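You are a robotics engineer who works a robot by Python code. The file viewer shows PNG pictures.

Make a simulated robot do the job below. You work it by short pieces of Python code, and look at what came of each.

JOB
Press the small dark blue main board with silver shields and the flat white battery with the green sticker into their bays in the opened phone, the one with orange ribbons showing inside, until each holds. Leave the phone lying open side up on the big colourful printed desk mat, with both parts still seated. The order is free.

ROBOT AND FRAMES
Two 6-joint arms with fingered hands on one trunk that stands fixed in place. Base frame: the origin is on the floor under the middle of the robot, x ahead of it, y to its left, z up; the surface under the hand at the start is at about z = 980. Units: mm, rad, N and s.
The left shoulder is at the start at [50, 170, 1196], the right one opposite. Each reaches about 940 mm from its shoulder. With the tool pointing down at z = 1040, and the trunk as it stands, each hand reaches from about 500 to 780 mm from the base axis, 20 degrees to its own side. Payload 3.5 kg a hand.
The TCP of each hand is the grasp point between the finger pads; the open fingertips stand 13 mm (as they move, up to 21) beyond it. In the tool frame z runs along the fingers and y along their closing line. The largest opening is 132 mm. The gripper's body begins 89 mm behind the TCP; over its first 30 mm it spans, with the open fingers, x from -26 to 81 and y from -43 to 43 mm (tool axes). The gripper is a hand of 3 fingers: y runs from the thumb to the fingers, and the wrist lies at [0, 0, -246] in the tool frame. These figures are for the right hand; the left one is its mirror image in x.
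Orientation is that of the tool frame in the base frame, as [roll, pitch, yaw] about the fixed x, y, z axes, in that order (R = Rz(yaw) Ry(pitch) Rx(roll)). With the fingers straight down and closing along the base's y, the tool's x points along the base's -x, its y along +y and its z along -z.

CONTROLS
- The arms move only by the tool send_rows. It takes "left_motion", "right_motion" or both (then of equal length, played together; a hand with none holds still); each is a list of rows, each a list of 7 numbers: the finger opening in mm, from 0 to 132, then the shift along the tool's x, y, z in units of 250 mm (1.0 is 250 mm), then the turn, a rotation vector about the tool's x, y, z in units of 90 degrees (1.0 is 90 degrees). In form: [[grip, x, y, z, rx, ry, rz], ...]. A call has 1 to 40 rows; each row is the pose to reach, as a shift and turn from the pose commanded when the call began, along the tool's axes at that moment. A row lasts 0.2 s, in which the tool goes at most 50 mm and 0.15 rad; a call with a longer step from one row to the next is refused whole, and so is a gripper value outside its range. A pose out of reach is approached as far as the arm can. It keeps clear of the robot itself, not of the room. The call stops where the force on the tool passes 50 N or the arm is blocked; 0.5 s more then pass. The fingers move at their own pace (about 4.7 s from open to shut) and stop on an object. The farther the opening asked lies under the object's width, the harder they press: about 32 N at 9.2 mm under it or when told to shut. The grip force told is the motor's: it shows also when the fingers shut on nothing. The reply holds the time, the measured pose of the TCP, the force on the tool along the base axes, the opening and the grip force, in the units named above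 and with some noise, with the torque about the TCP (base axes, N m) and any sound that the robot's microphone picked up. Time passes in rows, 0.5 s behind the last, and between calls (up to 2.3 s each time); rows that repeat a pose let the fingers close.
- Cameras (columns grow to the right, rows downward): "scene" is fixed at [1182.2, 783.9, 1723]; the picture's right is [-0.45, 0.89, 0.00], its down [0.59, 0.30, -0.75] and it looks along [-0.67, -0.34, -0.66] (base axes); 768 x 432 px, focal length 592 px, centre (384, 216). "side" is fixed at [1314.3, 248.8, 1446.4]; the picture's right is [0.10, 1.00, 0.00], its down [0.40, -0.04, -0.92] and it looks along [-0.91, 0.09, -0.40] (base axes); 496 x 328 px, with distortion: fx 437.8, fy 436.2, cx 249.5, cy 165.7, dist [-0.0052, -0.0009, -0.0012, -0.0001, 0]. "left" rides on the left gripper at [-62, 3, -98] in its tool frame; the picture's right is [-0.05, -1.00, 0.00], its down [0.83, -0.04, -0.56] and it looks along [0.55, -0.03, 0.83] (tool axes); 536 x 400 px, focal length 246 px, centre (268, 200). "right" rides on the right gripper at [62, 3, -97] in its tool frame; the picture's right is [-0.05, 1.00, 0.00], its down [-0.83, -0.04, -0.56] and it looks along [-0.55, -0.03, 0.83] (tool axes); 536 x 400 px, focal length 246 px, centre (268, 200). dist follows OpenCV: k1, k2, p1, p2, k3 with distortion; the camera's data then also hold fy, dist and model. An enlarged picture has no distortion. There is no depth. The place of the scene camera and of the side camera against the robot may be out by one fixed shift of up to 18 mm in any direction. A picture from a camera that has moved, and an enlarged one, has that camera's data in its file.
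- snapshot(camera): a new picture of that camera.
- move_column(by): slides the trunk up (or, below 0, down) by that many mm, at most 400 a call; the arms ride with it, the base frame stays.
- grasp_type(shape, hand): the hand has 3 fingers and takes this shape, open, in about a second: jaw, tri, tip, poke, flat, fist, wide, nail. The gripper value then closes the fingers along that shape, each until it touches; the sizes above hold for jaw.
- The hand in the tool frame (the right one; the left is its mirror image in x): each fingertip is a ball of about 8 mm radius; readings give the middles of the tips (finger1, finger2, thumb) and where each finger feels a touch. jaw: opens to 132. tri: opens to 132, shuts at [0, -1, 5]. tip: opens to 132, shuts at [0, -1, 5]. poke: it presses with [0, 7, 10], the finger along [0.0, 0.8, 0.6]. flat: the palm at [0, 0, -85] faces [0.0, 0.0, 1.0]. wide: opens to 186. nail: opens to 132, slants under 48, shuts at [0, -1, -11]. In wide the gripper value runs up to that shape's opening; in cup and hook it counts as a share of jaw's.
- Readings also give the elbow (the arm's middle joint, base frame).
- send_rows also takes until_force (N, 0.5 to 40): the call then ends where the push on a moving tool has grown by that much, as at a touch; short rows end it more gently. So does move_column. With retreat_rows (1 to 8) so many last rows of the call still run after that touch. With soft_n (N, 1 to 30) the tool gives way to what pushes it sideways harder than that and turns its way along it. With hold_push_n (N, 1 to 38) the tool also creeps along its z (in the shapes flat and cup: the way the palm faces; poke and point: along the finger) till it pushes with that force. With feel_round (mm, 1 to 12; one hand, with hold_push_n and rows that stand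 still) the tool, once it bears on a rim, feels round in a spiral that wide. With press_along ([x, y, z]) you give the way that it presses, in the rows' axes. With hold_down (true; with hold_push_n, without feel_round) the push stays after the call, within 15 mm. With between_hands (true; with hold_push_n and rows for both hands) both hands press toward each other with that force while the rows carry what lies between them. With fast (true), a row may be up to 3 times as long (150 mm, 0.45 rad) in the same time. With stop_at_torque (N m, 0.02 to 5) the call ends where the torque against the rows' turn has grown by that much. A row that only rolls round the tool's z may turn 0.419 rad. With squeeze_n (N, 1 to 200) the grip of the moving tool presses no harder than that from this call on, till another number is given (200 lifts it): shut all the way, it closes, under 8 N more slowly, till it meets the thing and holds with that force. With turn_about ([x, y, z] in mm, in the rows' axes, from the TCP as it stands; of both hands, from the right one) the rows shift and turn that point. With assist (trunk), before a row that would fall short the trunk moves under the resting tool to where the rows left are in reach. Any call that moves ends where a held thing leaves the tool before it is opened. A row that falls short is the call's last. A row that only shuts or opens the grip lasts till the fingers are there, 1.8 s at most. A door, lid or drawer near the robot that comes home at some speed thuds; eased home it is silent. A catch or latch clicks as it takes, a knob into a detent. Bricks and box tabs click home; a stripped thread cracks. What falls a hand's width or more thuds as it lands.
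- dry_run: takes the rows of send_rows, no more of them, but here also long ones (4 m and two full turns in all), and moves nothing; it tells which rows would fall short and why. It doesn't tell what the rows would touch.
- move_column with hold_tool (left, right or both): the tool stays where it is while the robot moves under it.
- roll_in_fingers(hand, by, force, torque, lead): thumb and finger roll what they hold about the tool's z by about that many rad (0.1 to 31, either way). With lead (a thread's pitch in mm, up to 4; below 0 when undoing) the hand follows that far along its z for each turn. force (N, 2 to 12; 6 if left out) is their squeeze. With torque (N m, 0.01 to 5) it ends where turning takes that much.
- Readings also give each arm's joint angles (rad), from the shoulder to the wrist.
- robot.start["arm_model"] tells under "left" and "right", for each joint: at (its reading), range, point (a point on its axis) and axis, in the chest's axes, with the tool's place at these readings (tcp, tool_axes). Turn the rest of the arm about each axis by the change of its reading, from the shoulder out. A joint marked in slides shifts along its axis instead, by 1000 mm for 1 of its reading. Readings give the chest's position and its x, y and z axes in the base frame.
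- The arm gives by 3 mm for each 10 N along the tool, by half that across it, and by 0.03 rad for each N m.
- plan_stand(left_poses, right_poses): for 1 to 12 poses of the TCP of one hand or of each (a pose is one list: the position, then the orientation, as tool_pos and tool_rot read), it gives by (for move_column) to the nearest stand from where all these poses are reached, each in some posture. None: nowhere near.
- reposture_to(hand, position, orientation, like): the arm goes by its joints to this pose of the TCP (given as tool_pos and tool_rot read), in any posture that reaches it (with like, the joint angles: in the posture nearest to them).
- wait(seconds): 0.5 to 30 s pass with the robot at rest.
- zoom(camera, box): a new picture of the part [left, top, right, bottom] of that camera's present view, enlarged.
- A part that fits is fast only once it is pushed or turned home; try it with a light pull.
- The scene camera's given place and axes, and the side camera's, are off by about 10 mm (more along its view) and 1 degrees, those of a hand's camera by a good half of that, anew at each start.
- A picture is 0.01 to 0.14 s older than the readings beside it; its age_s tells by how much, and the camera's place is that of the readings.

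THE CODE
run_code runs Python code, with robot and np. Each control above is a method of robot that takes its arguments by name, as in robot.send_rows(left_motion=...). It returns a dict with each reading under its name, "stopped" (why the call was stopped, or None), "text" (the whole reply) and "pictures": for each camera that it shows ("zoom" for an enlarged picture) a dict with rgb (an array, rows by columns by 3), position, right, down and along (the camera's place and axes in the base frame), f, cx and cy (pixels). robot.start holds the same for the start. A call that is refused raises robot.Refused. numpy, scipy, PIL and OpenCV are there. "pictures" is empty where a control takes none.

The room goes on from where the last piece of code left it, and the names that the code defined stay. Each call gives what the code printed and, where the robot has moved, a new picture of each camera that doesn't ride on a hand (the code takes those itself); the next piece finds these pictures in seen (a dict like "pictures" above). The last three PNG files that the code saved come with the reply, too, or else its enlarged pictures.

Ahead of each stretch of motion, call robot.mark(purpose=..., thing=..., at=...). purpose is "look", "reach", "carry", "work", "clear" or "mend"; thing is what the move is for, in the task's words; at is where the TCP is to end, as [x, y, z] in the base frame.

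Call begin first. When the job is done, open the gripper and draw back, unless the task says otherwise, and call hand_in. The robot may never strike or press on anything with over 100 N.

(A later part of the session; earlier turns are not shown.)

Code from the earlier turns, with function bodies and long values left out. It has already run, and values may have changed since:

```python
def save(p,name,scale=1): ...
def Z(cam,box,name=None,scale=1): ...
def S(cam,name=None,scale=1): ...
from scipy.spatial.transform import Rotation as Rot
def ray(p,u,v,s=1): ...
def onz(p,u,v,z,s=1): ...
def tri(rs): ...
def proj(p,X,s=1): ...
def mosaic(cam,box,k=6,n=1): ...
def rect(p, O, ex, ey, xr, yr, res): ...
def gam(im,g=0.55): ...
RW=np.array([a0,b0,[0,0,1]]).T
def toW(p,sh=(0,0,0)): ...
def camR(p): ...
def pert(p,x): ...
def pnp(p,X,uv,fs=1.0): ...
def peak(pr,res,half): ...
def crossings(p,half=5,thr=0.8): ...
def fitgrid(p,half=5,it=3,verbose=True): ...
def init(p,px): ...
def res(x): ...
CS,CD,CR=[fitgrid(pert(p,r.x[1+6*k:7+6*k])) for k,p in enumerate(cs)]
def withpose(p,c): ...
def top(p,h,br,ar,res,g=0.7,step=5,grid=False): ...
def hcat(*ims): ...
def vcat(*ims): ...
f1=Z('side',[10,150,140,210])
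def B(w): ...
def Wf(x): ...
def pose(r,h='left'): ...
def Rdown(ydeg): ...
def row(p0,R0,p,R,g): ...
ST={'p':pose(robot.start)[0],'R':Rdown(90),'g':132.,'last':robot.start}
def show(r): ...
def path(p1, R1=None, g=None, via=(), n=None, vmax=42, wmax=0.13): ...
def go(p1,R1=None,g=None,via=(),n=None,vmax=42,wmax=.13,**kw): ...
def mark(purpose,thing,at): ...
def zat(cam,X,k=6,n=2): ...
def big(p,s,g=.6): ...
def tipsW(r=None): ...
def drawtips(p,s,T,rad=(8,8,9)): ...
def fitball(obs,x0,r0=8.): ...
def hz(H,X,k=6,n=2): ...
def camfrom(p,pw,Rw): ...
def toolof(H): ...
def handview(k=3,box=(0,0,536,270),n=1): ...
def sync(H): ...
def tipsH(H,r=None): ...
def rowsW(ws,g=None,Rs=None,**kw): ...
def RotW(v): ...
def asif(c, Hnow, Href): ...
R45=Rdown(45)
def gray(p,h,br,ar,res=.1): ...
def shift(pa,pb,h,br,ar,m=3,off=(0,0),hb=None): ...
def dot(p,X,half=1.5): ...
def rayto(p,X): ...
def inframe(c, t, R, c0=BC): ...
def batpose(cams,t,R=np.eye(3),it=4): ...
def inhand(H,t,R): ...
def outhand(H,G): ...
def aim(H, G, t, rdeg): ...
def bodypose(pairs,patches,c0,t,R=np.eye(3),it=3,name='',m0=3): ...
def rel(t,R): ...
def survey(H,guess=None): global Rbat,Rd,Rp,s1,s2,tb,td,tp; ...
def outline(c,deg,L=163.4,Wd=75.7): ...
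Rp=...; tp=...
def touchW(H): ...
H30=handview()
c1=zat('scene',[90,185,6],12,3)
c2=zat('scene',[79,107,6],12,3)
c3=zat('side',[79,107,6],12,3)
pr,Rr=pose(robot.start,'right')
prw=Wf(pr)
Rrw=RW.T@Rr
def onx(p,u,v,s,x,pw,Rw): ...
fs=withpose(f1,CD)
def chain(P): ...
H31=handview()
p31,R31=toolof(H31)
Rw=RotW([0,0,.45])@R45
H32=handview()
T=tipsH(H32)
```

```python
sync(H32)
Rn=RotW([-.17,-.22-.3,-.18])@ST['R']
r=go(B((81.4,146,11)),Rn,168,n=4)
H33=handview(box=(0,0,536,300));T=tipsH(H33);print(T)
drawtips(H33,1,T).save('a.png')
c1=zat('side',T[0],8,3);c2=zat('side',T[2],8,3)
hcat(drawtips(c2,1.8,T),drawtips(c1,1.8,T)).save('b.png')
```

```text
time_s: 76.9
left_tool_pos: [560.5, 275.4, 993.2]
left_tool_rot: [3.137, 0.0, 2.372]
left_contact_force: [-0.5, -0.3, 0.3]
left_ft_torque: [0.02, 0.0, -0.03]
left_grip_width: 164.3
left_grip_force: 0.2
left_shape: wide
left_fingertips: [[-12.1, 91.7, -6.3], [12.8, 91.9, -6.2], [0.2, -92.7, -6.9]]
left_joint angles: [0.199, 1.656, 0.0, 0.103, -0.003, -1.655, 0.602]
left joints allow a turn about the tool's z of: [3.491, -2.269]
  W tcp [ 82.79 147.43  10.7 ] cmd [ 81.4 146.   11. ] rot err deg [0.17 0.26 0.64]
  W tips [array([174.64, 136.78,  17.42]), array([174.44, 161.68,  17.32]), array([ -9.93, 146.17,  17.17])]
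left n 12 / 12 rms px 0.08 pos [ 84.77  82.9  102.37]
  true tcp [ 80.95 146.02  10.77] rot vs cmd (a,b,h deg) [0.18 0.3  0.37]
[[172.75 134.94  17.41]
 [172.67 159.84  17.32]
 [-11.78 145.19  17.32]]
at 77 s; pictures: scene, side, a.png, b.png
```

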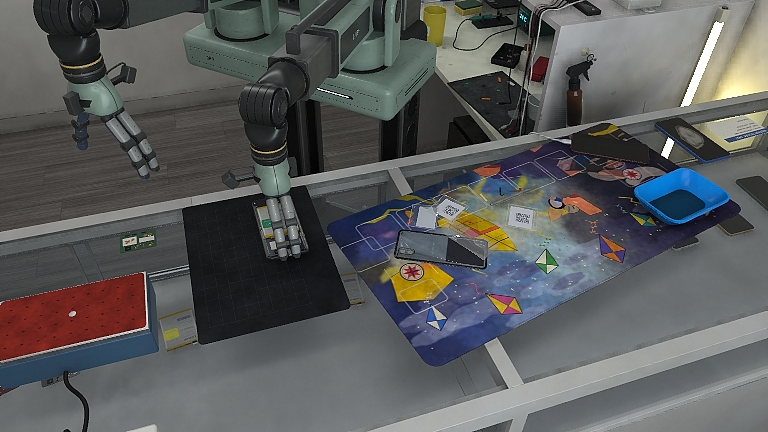

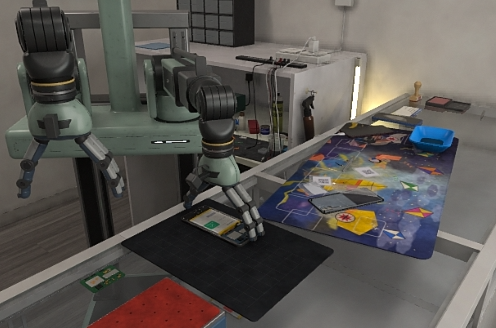

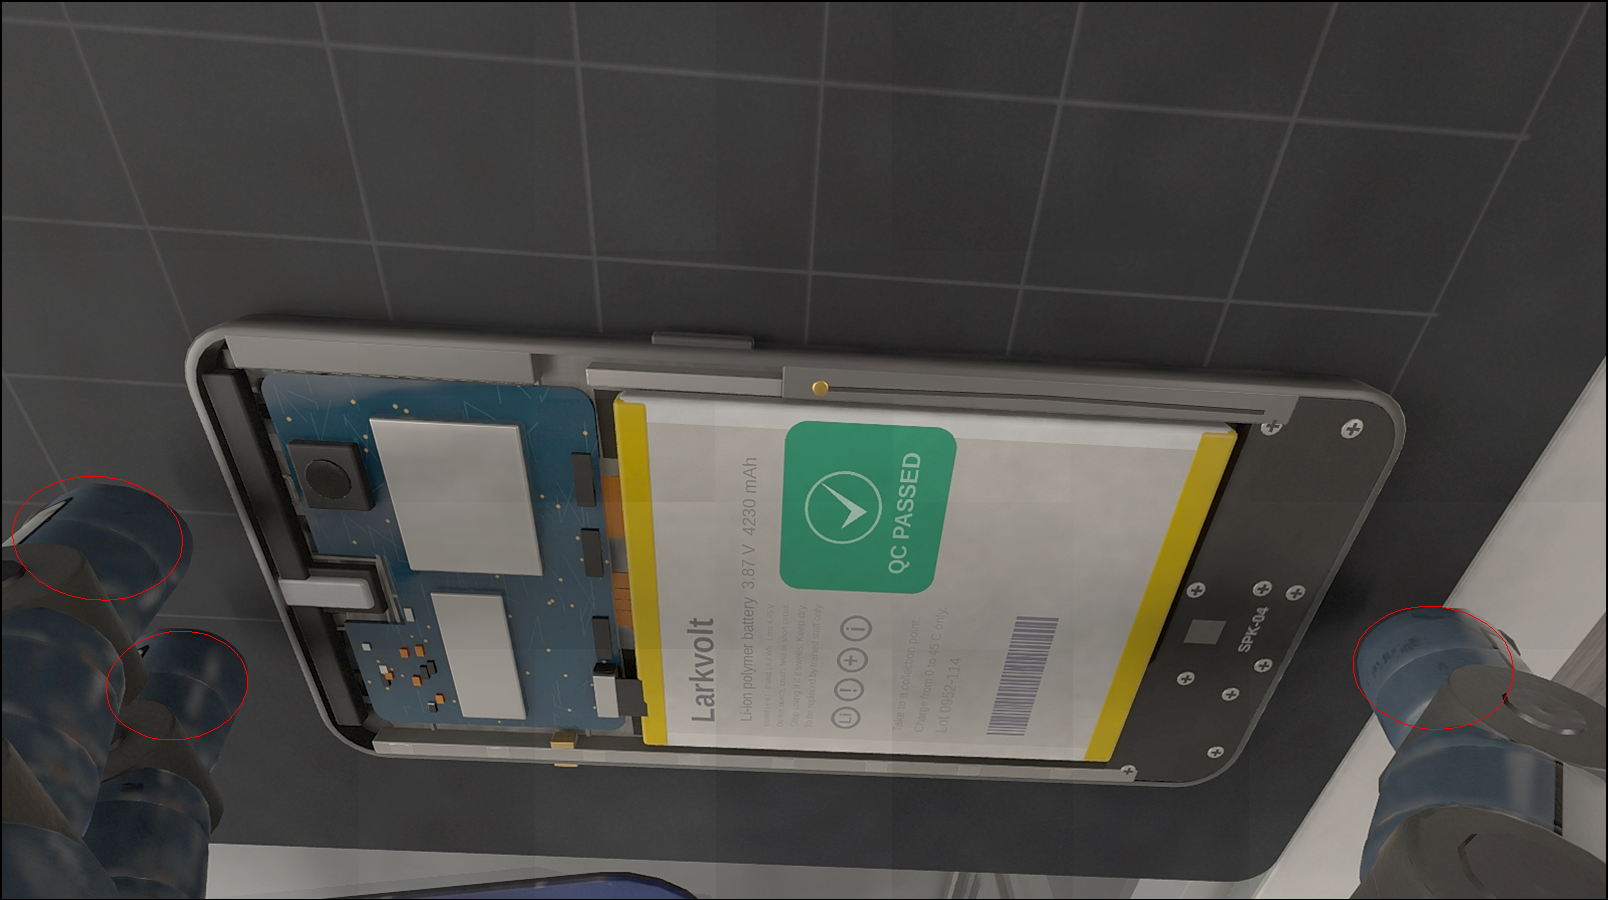

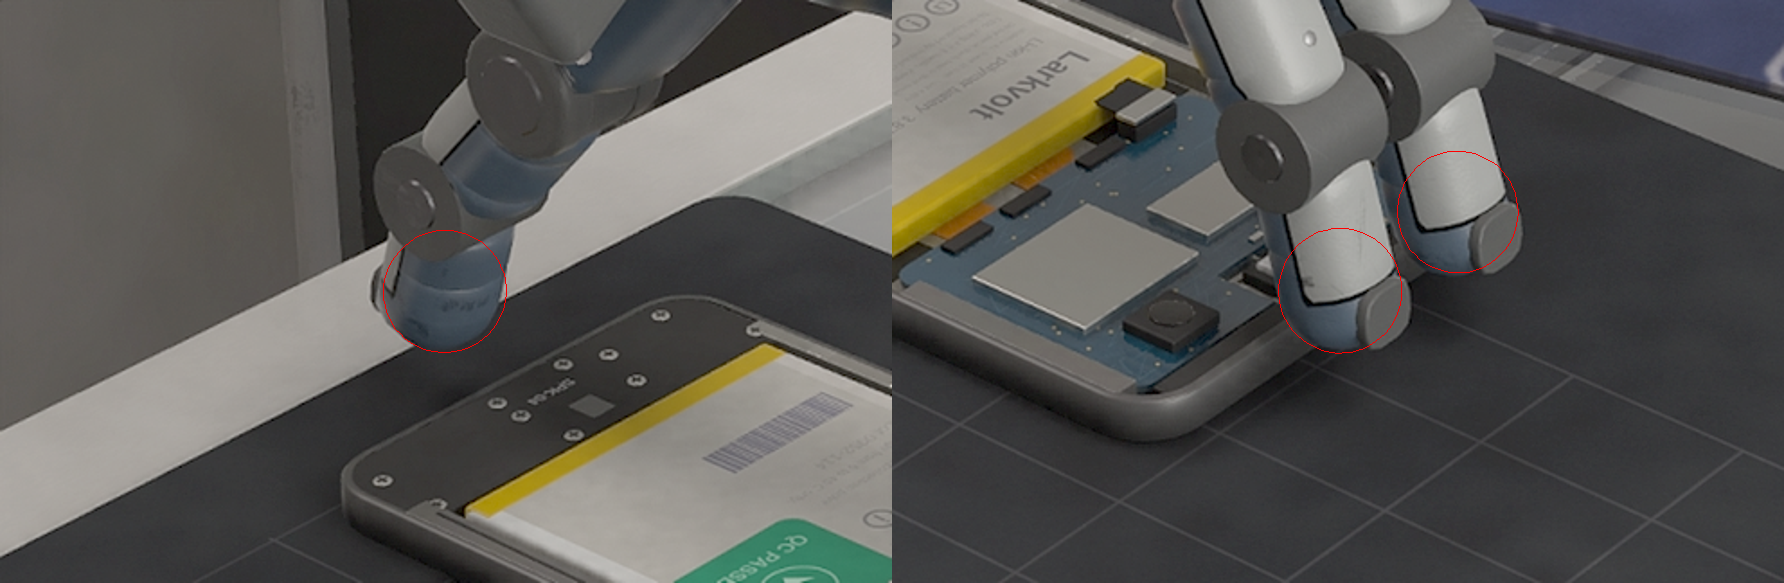

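```python
sync(H33)
Rn=RotW([-.15,0,-.35])@ST['R'];hs=(8,5.5,3.5,2.3)
r=rowsW([(81.5,146,h) for h in hs+(2.0,2.0,2.0,2.0)],g=[168]*5+[145]*3,Rs=[Rn]*8,squeeze_n=14)
H34=handview(box=(0,0,536,300));T=tipsH(H34);print(T);print(touchW(H34))
drawtips(H34,1,T).save('a.png');survey(H34)
c1=zat('side',T[0],8,3);c2=zat('side',T[2],8,3)
hcat(drawtips(c2,1.8,T),drawtips(c1,1.8,T)).save('b.png')
GP=inhand(H34,tp,Rp);print(GP[0])
```

```text
time_s: 79.3
left_tool_pos: [561.8, 274.0, 987.0]
left_tool_rot: [3.138, 0.009, 2.363]
left_contact_force: [0.9, 0.8, 7.4]
left_mean force: [1.16, -0.18, 6.58]
left_ft_torque: [-0.03, 0.02, 0.0]
left_grip_width: 153.8
left_grip_force: 13.7
left_shape: wide
left_fingertips: [[-12.3, 87.3, -2.4], [12.6, 87.5, -1.7], [-0.3, -88.6, -4.0]]
left_touch: [[-12.3, 81.2, -1.8], [12.0, 81.2, -2.4], [0.2, -82.0, -2.1]]
left_joint angles: [0.204, 1.644, 0.0, 0.101, 0.005, -1.637, 0.588]
left joints allow a turn about the tool's z of: [3.491, -2.269]
  W tcp [ 82.72 145.52   4.5 ] cmd [ 81.5 146.    2. ] rot err deg [-0.19  0.31  0.47]
  W tips [array([170.09, 133.84,   7.32]), array([170.12, 158.74,   6.4 ]), array([ -5.89, 144.65,   8.18])]
left n 11 / 11 rms px 0.08 pos [84.74 83.76 96.6 ]
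  true tcp [ 81.42 146.09   4.44] rot vs cmd (a,b,h deg) [-0.18  0.34  0.21]
[[168.74 134.01   7.22]
 [168.89 158.91   6.31]
 [ -7.19 145.62   8.16]]
[array([162.64, 133.99,   6.6 ]), array([162.59, 158.3 ,   6.99]), array([ -0.59, 146.12,   6.28])]
phone [ 81.16 146.09  -0.1 ] rot deg [-0.07 -0.    0.43] n 12 med 0.019
battery bottom centre [ 65.28 146.12   3.39] rot deg [ 0.21 -0.01  0.31] n 14 med 0.045
board [132.24 146.46   3.31] rot deg [0.06 0.13 0.6 ] n 6 med 0.009
battery in phone [ 64.72 149.25   3.49] [ 0.28 -0.01 -0.12]
board in phone [131.68 149.09   3.41] [0.13 0.14 0.17]
[ 0.04 -0.27  4.54]
at 79 s; pictures: scene, side, a.png, c.png, b.png
```

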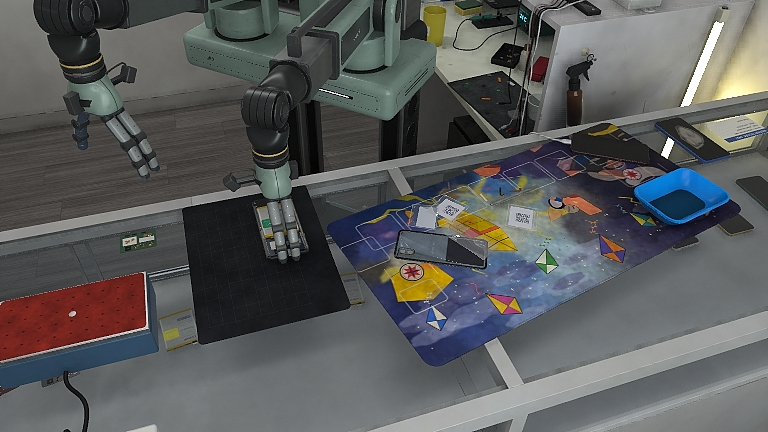

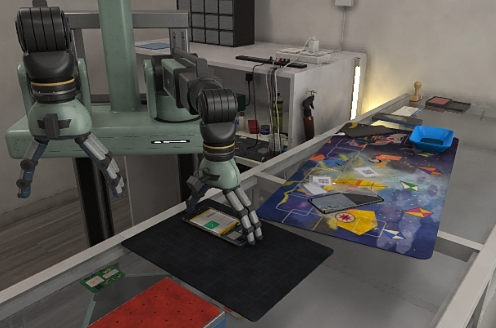

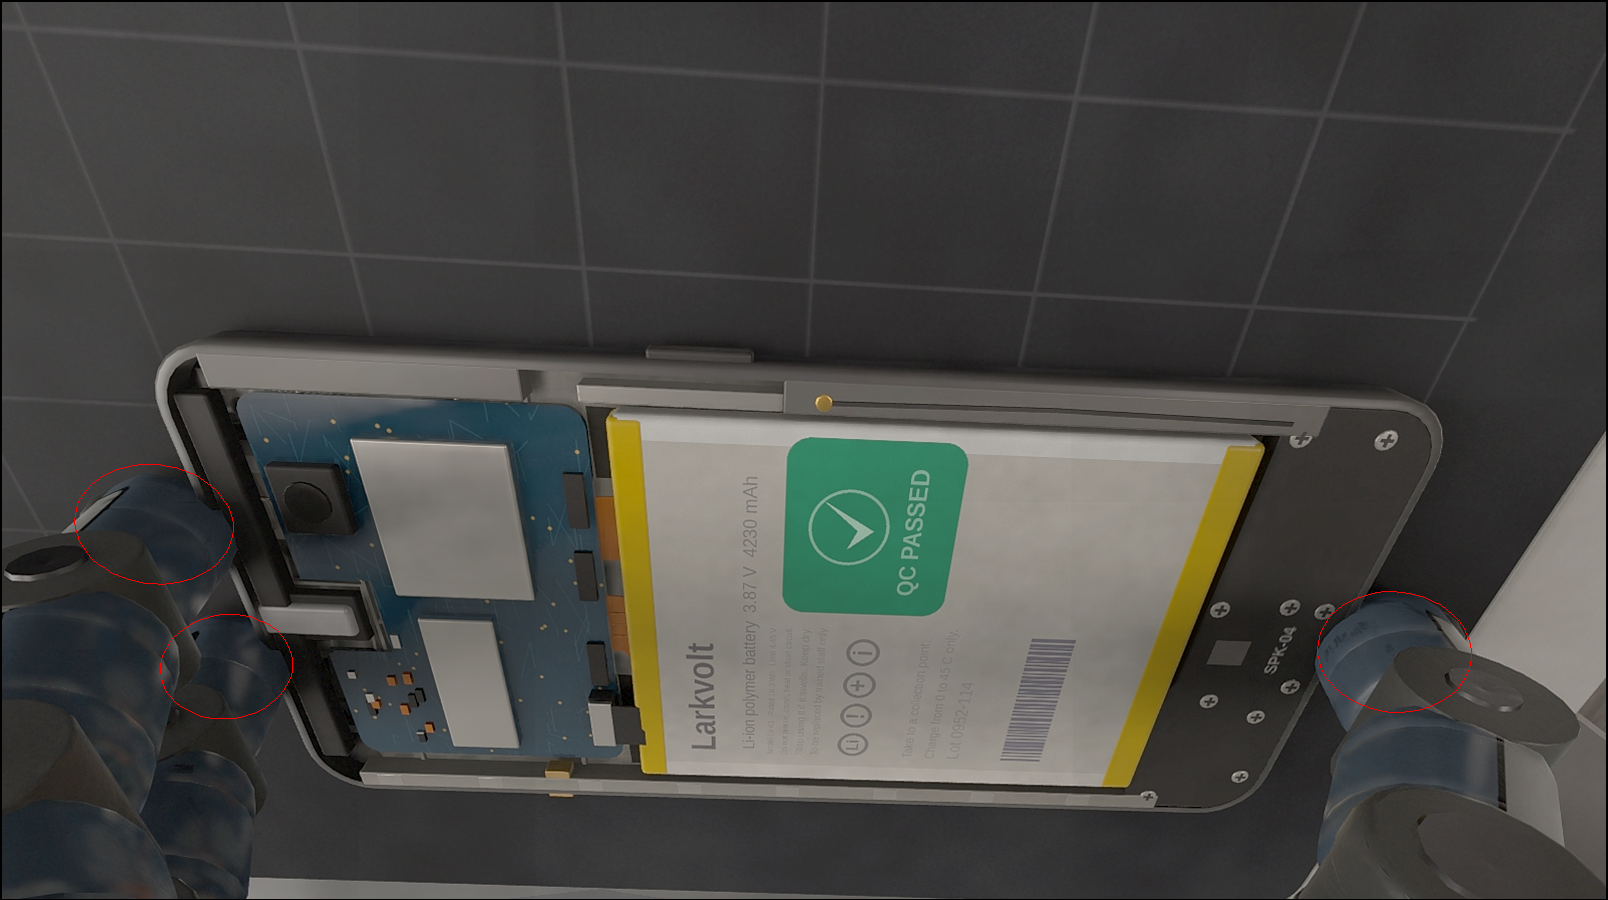

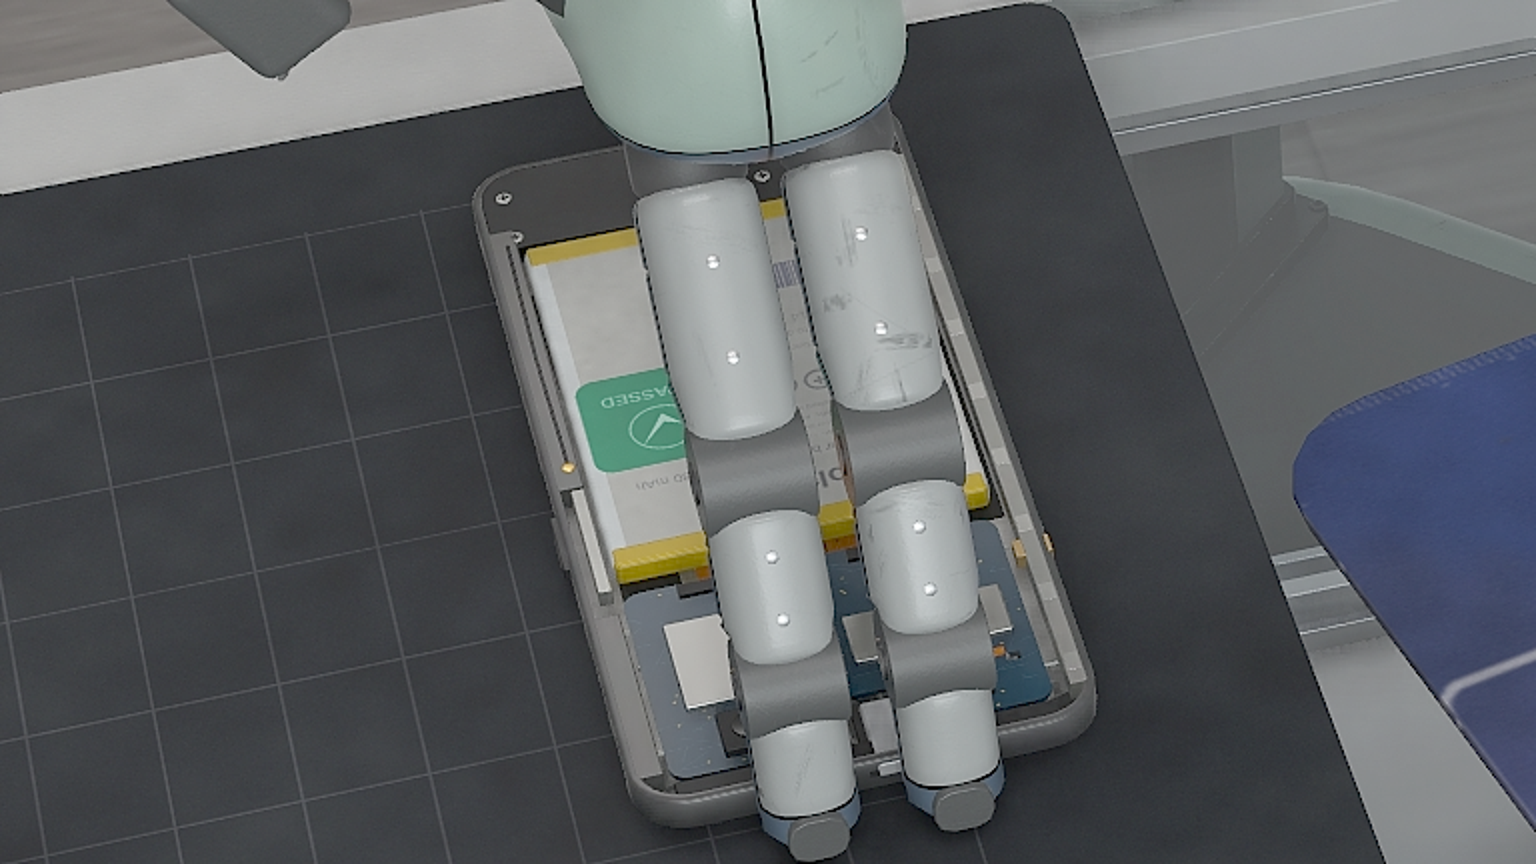

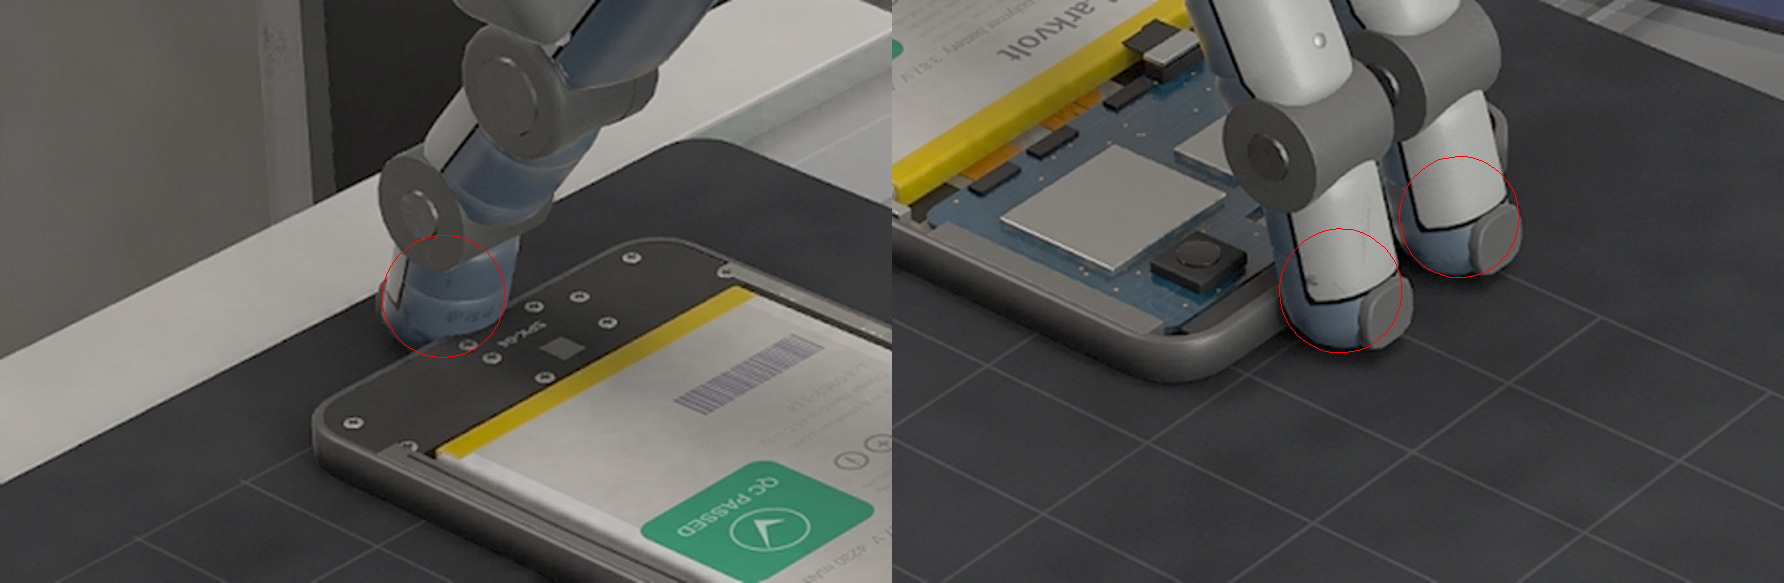

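```python
DEST=(302,605);DEG=98
mark('carry','phone',B((*DEST,4.5)))
r=rowsW([(81.5,146,h) for h in (4,7,11,15,18)])
H35=handview(box=(0,0,536,300));T=tipsH(H35);print(T);print(touchW(H35))
big(H35,1).save('a.png')
if r['left_grip_force']>1.5: tp,Rp=outhand(H35,GP)
survey(H35)
GP2=inhand(H35,tp,Rp);print(GP[0],GP2[0],np.degrees(Rot.from_matrix(GP2[1]@GP[1].T).as_rotvec()))
```

```text
time_s: 80.9
left_tool_pos: [562.1, 274.2, 1001.4]
left_tool_rot: [-3.135, 0.004, 2.363]
left_contact_force: [1.2, 1.3, 4.4]
left_ft_torque: [-0.31, 0.31, 0.01]
left_grip_width: 129.2
left_grip_force: 4.2
left_shape: wide
left_fingertips: [[-12.0, 73.4, 4.8], [12.2, 74.6, 5.1], [-0.2, -73.1, 4.4]]
left_touch: [[-10.9, 66.9, 5.1], [11.6, 68.9, 5.2], [0.1, -71.4, 10.6]]
left_joint angles: [0.204, 1.672, 0.0, 0.106, 0.007, -1.676, 0.588]
left joints allow a turn about the tool's z of: [3.491, -2.269]
  W tcp [ 83.07 145.45  18.9 ] cmd [ 81.5 146.   18. ] rot err deg [0.09 0.9  0.47]
  W tips [array([156.52, 133.93,  13.66]), array([157.55, 158.14,  13.26]), array([  9.95, 144.74,  14.98])]
left n 17 / 19 rms px 0.08 pos [ 87.18  82.65 110.91]
  true tcp [ 83.02 145.34  19.03] rot vs cmd (a,b,h deg) [0.05 0.86 0.21]
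[[156.42 133.49  13.86]
 [157.56 157.69  13.43]
 [  9.89 144.94  15.06]]
[array([149.91, 134.58,  13.59]), array([151.86, 157.08,  13.37]), array([ 11.56, 145.22,   8.85])]
phone [ 69.11 145.61   3.43] rot deg [-0.06 -2.6   0.25] n 10 med 0.016
battery bottom centre [ 53.73 145.7    6.64] rot deg [ 0.04 -2.84  0.19] n 14 med 0.049
board [120.15 145.79   9.24] rot deg [ 0.09 -2.44  0.31] n 7 med 0.024
battery in phone [ 65.38 149.25   3.9 ] [ 0.09 -0.24 -0.07]
board in phone [131.86 149.05   3.5 ] [0.15 0.15 0.05]
[ 0.04 -0.27  4.54] [  0.38 -13.82  15.68] [-3.11 -0.22  0.2 ]
at 81 s; pictures: scene, side, a.png, b.png, c.png
```

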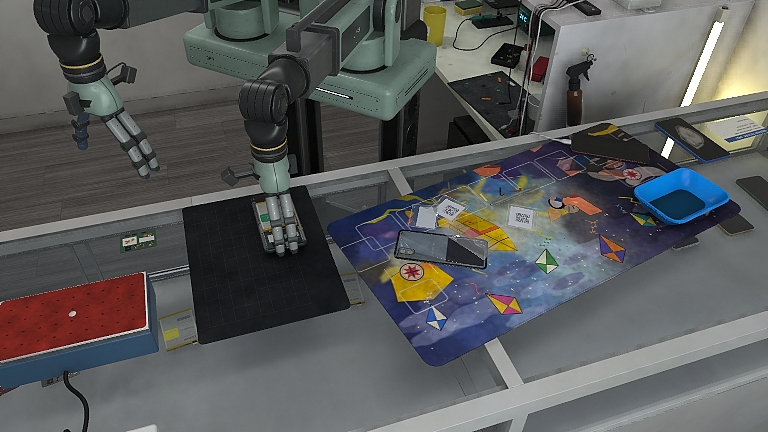

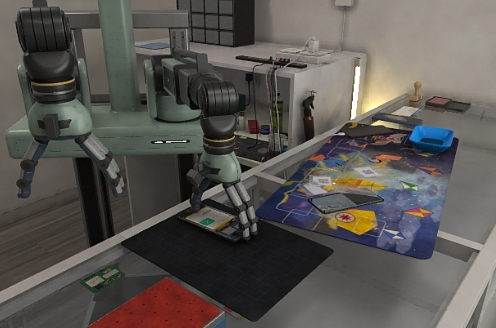

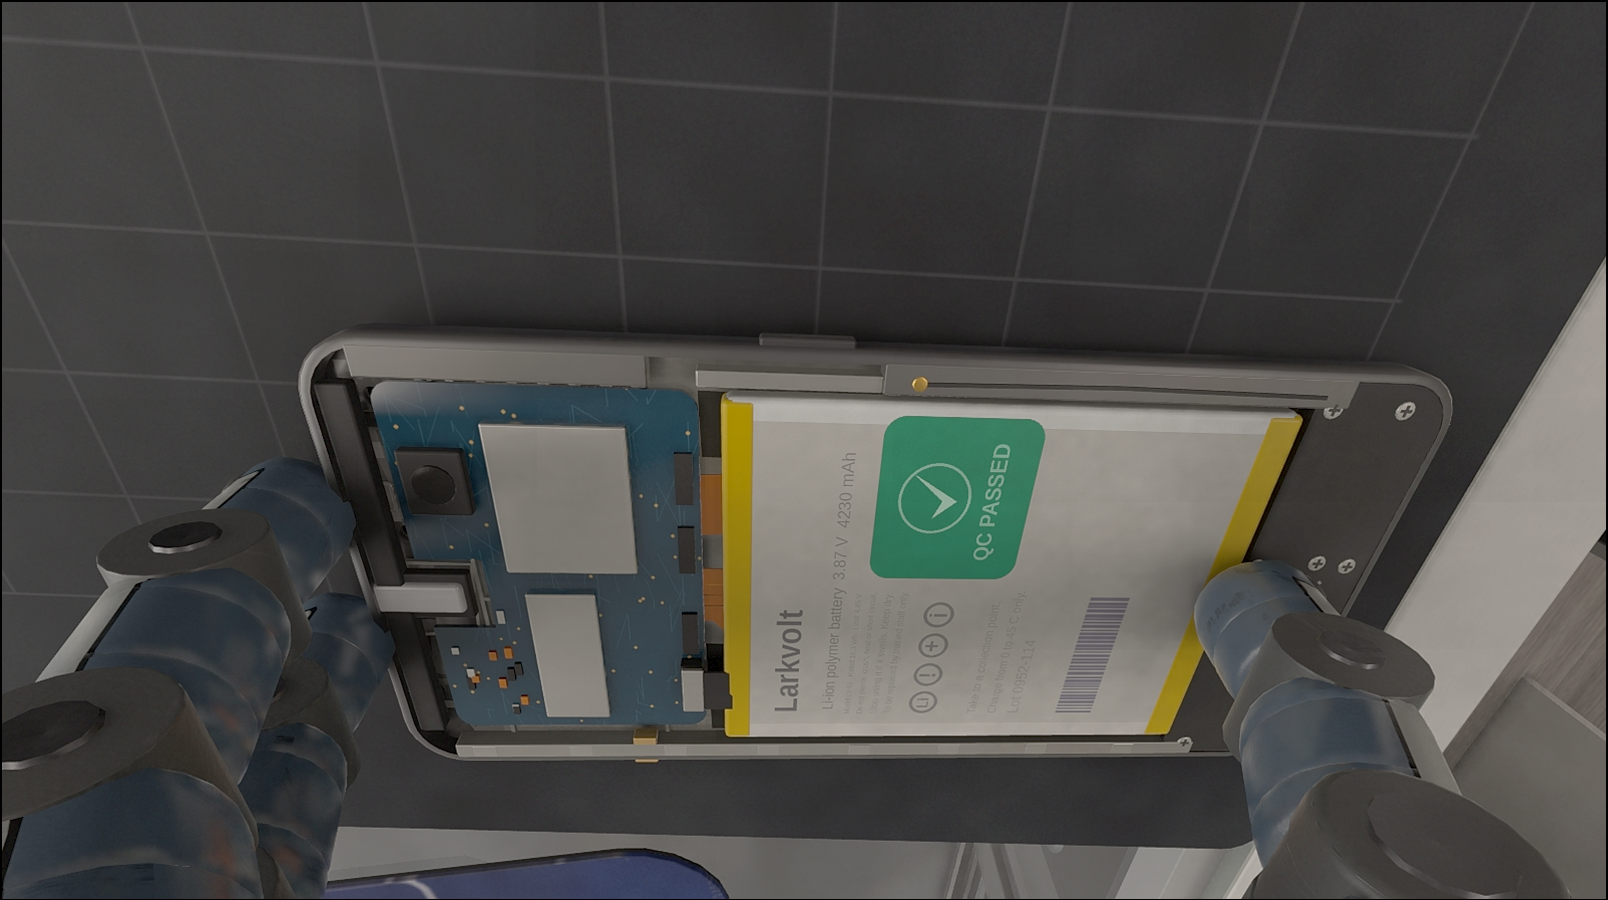

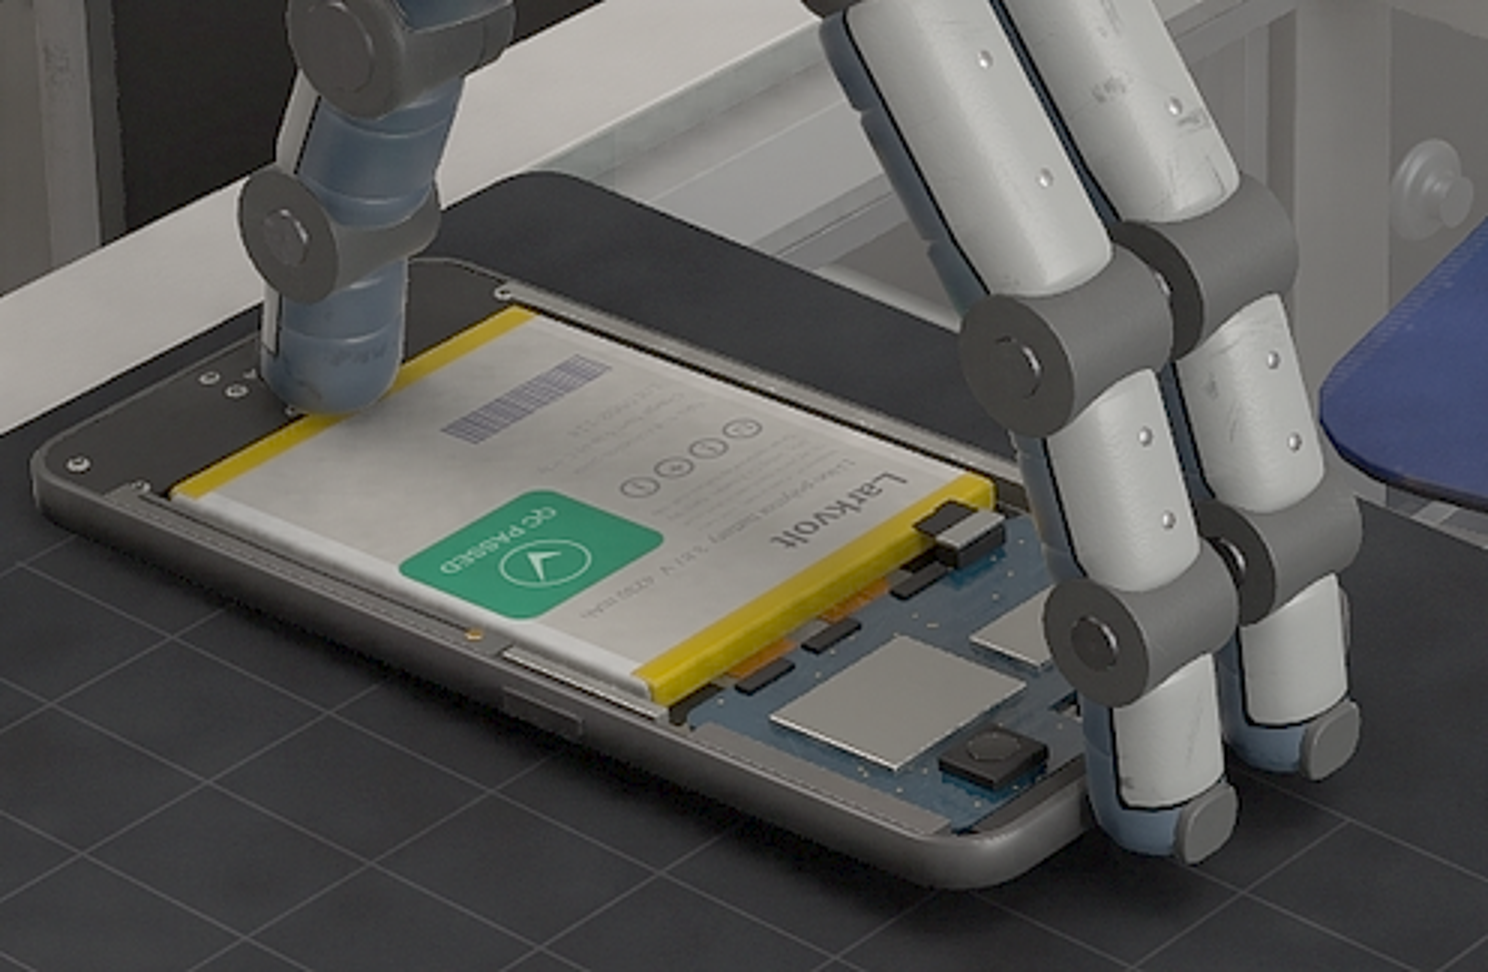

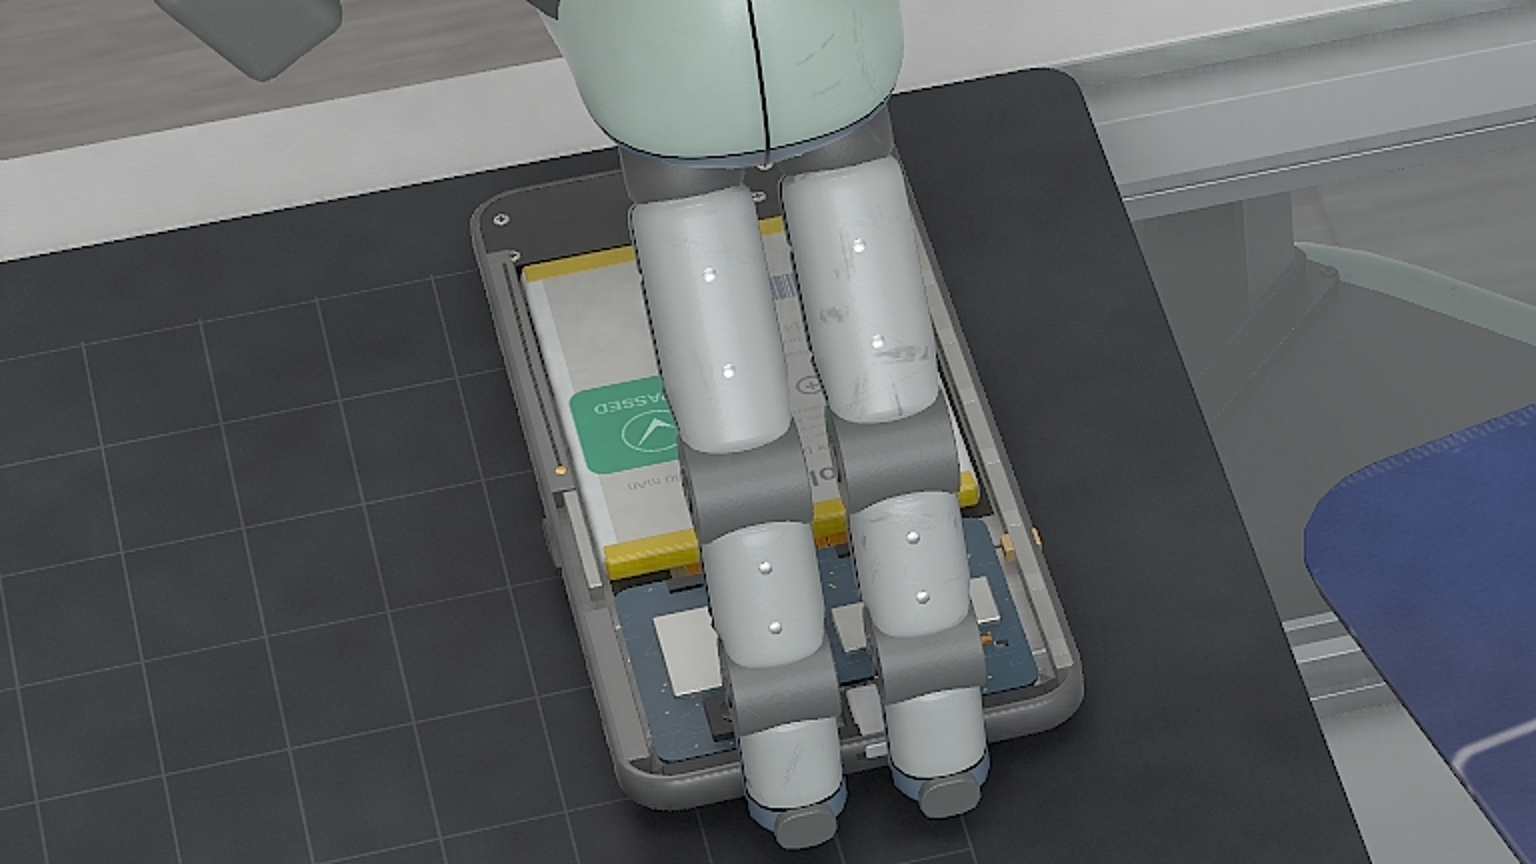

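```python
print('thumb hinge at grip',tri([ray(c2,420,213,1.8),ray(H34,1470,690)])[0],'finger hinge',tri([ray(c1,1268-892,157,1.8),ray(H34,46,562)])[0])
mark('mend','phone',B((69.5,145.6,10)))
R0_=ST['R']
r=rowsW([(81.5,146,17),(81.55,146,15.8),(81.56,146,15.2),(81.56,146,15.2)],g=[145,145,145,172],Rs=[RotW([0,d,0])@R0_ for d in (.9,2.0,2.6,2.6)])
H36=handview(box=(0,0,536,300));T=tipsH(H36);print(T)
big(H36,1).save('a.png')
tp=np.array([69.1,145.6,0]);Rp=np.eye(3)
survey(H36)
```

```text
thumb hinge at grip [ -2.61 138.62  26.02] finger hinge [162.3  127.07  28.51]
time_s: 82.3
left_tool_pos: [561.6, 273.7, 997.9]
left_tool_rot: [-3.1, 0.006, 2.364]
left_contact_force: [0.4, -0.3, -1.0]
left_ft_torque: [0.02, 0.01, 0.01]
left_grip_width: 173.3
left_grip_force: 0.0
left_shape: wide
left_fingertips: [[-12.2, 93.7, -7.8], [12.0, 93.8, -7.6], [0.4, -95.1, -9.7]]
left_joint angles: [0.211, 1.663, 0.0, 0.112, 0.026, -1.695, 0.583]
left joints allow a turn about the tool's z of: [3.491, -2.269]
  W tcp [ 82.36 145.45  15.4 ] cmd [ 81.56 146.    15.2 ] rot err deg [-0.02  0.3   0.51]
  W tips [array([176.4 , 134.01,  19.37]), array([176.3 , 158.21,  19.02]), array([-12.25, 145.2 ,  29.04])]
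left n 16 / 18 rms px 0.09 pos [ 88.63  82.89 107.06]
  true tcp [ 81.41 145.46  15.28] rot vs cmd (a,b,h deg) [-0.02  0.18  0.19]
[[175.37 133.5   19.46]
 [175.41 157.7   19.11]
 [-13.23 145.73  28.71]]
phone [ 69.34 145.67   0.  ] rot deg [-0.01 -0.01  0.3 ] n 15 med 0.017
battery bottom centre [ 53.84 145.75   3.72] rot deg [ 0.09 -0.23  0.21] n 14 med 0.063
board [120.47 145.93   3.38] rot deg [0.07 0.11 0.36] n 7 med 0.015
battery in phone [ 65.1  149.26   3.72] [ 0.1  -0.21 -0.1 ]
board in phone [131.73 149.09   3.36] [0.08 0.13 0.06]
at 82 s; pictures: scene, side, a.png, b.png, c.png
```

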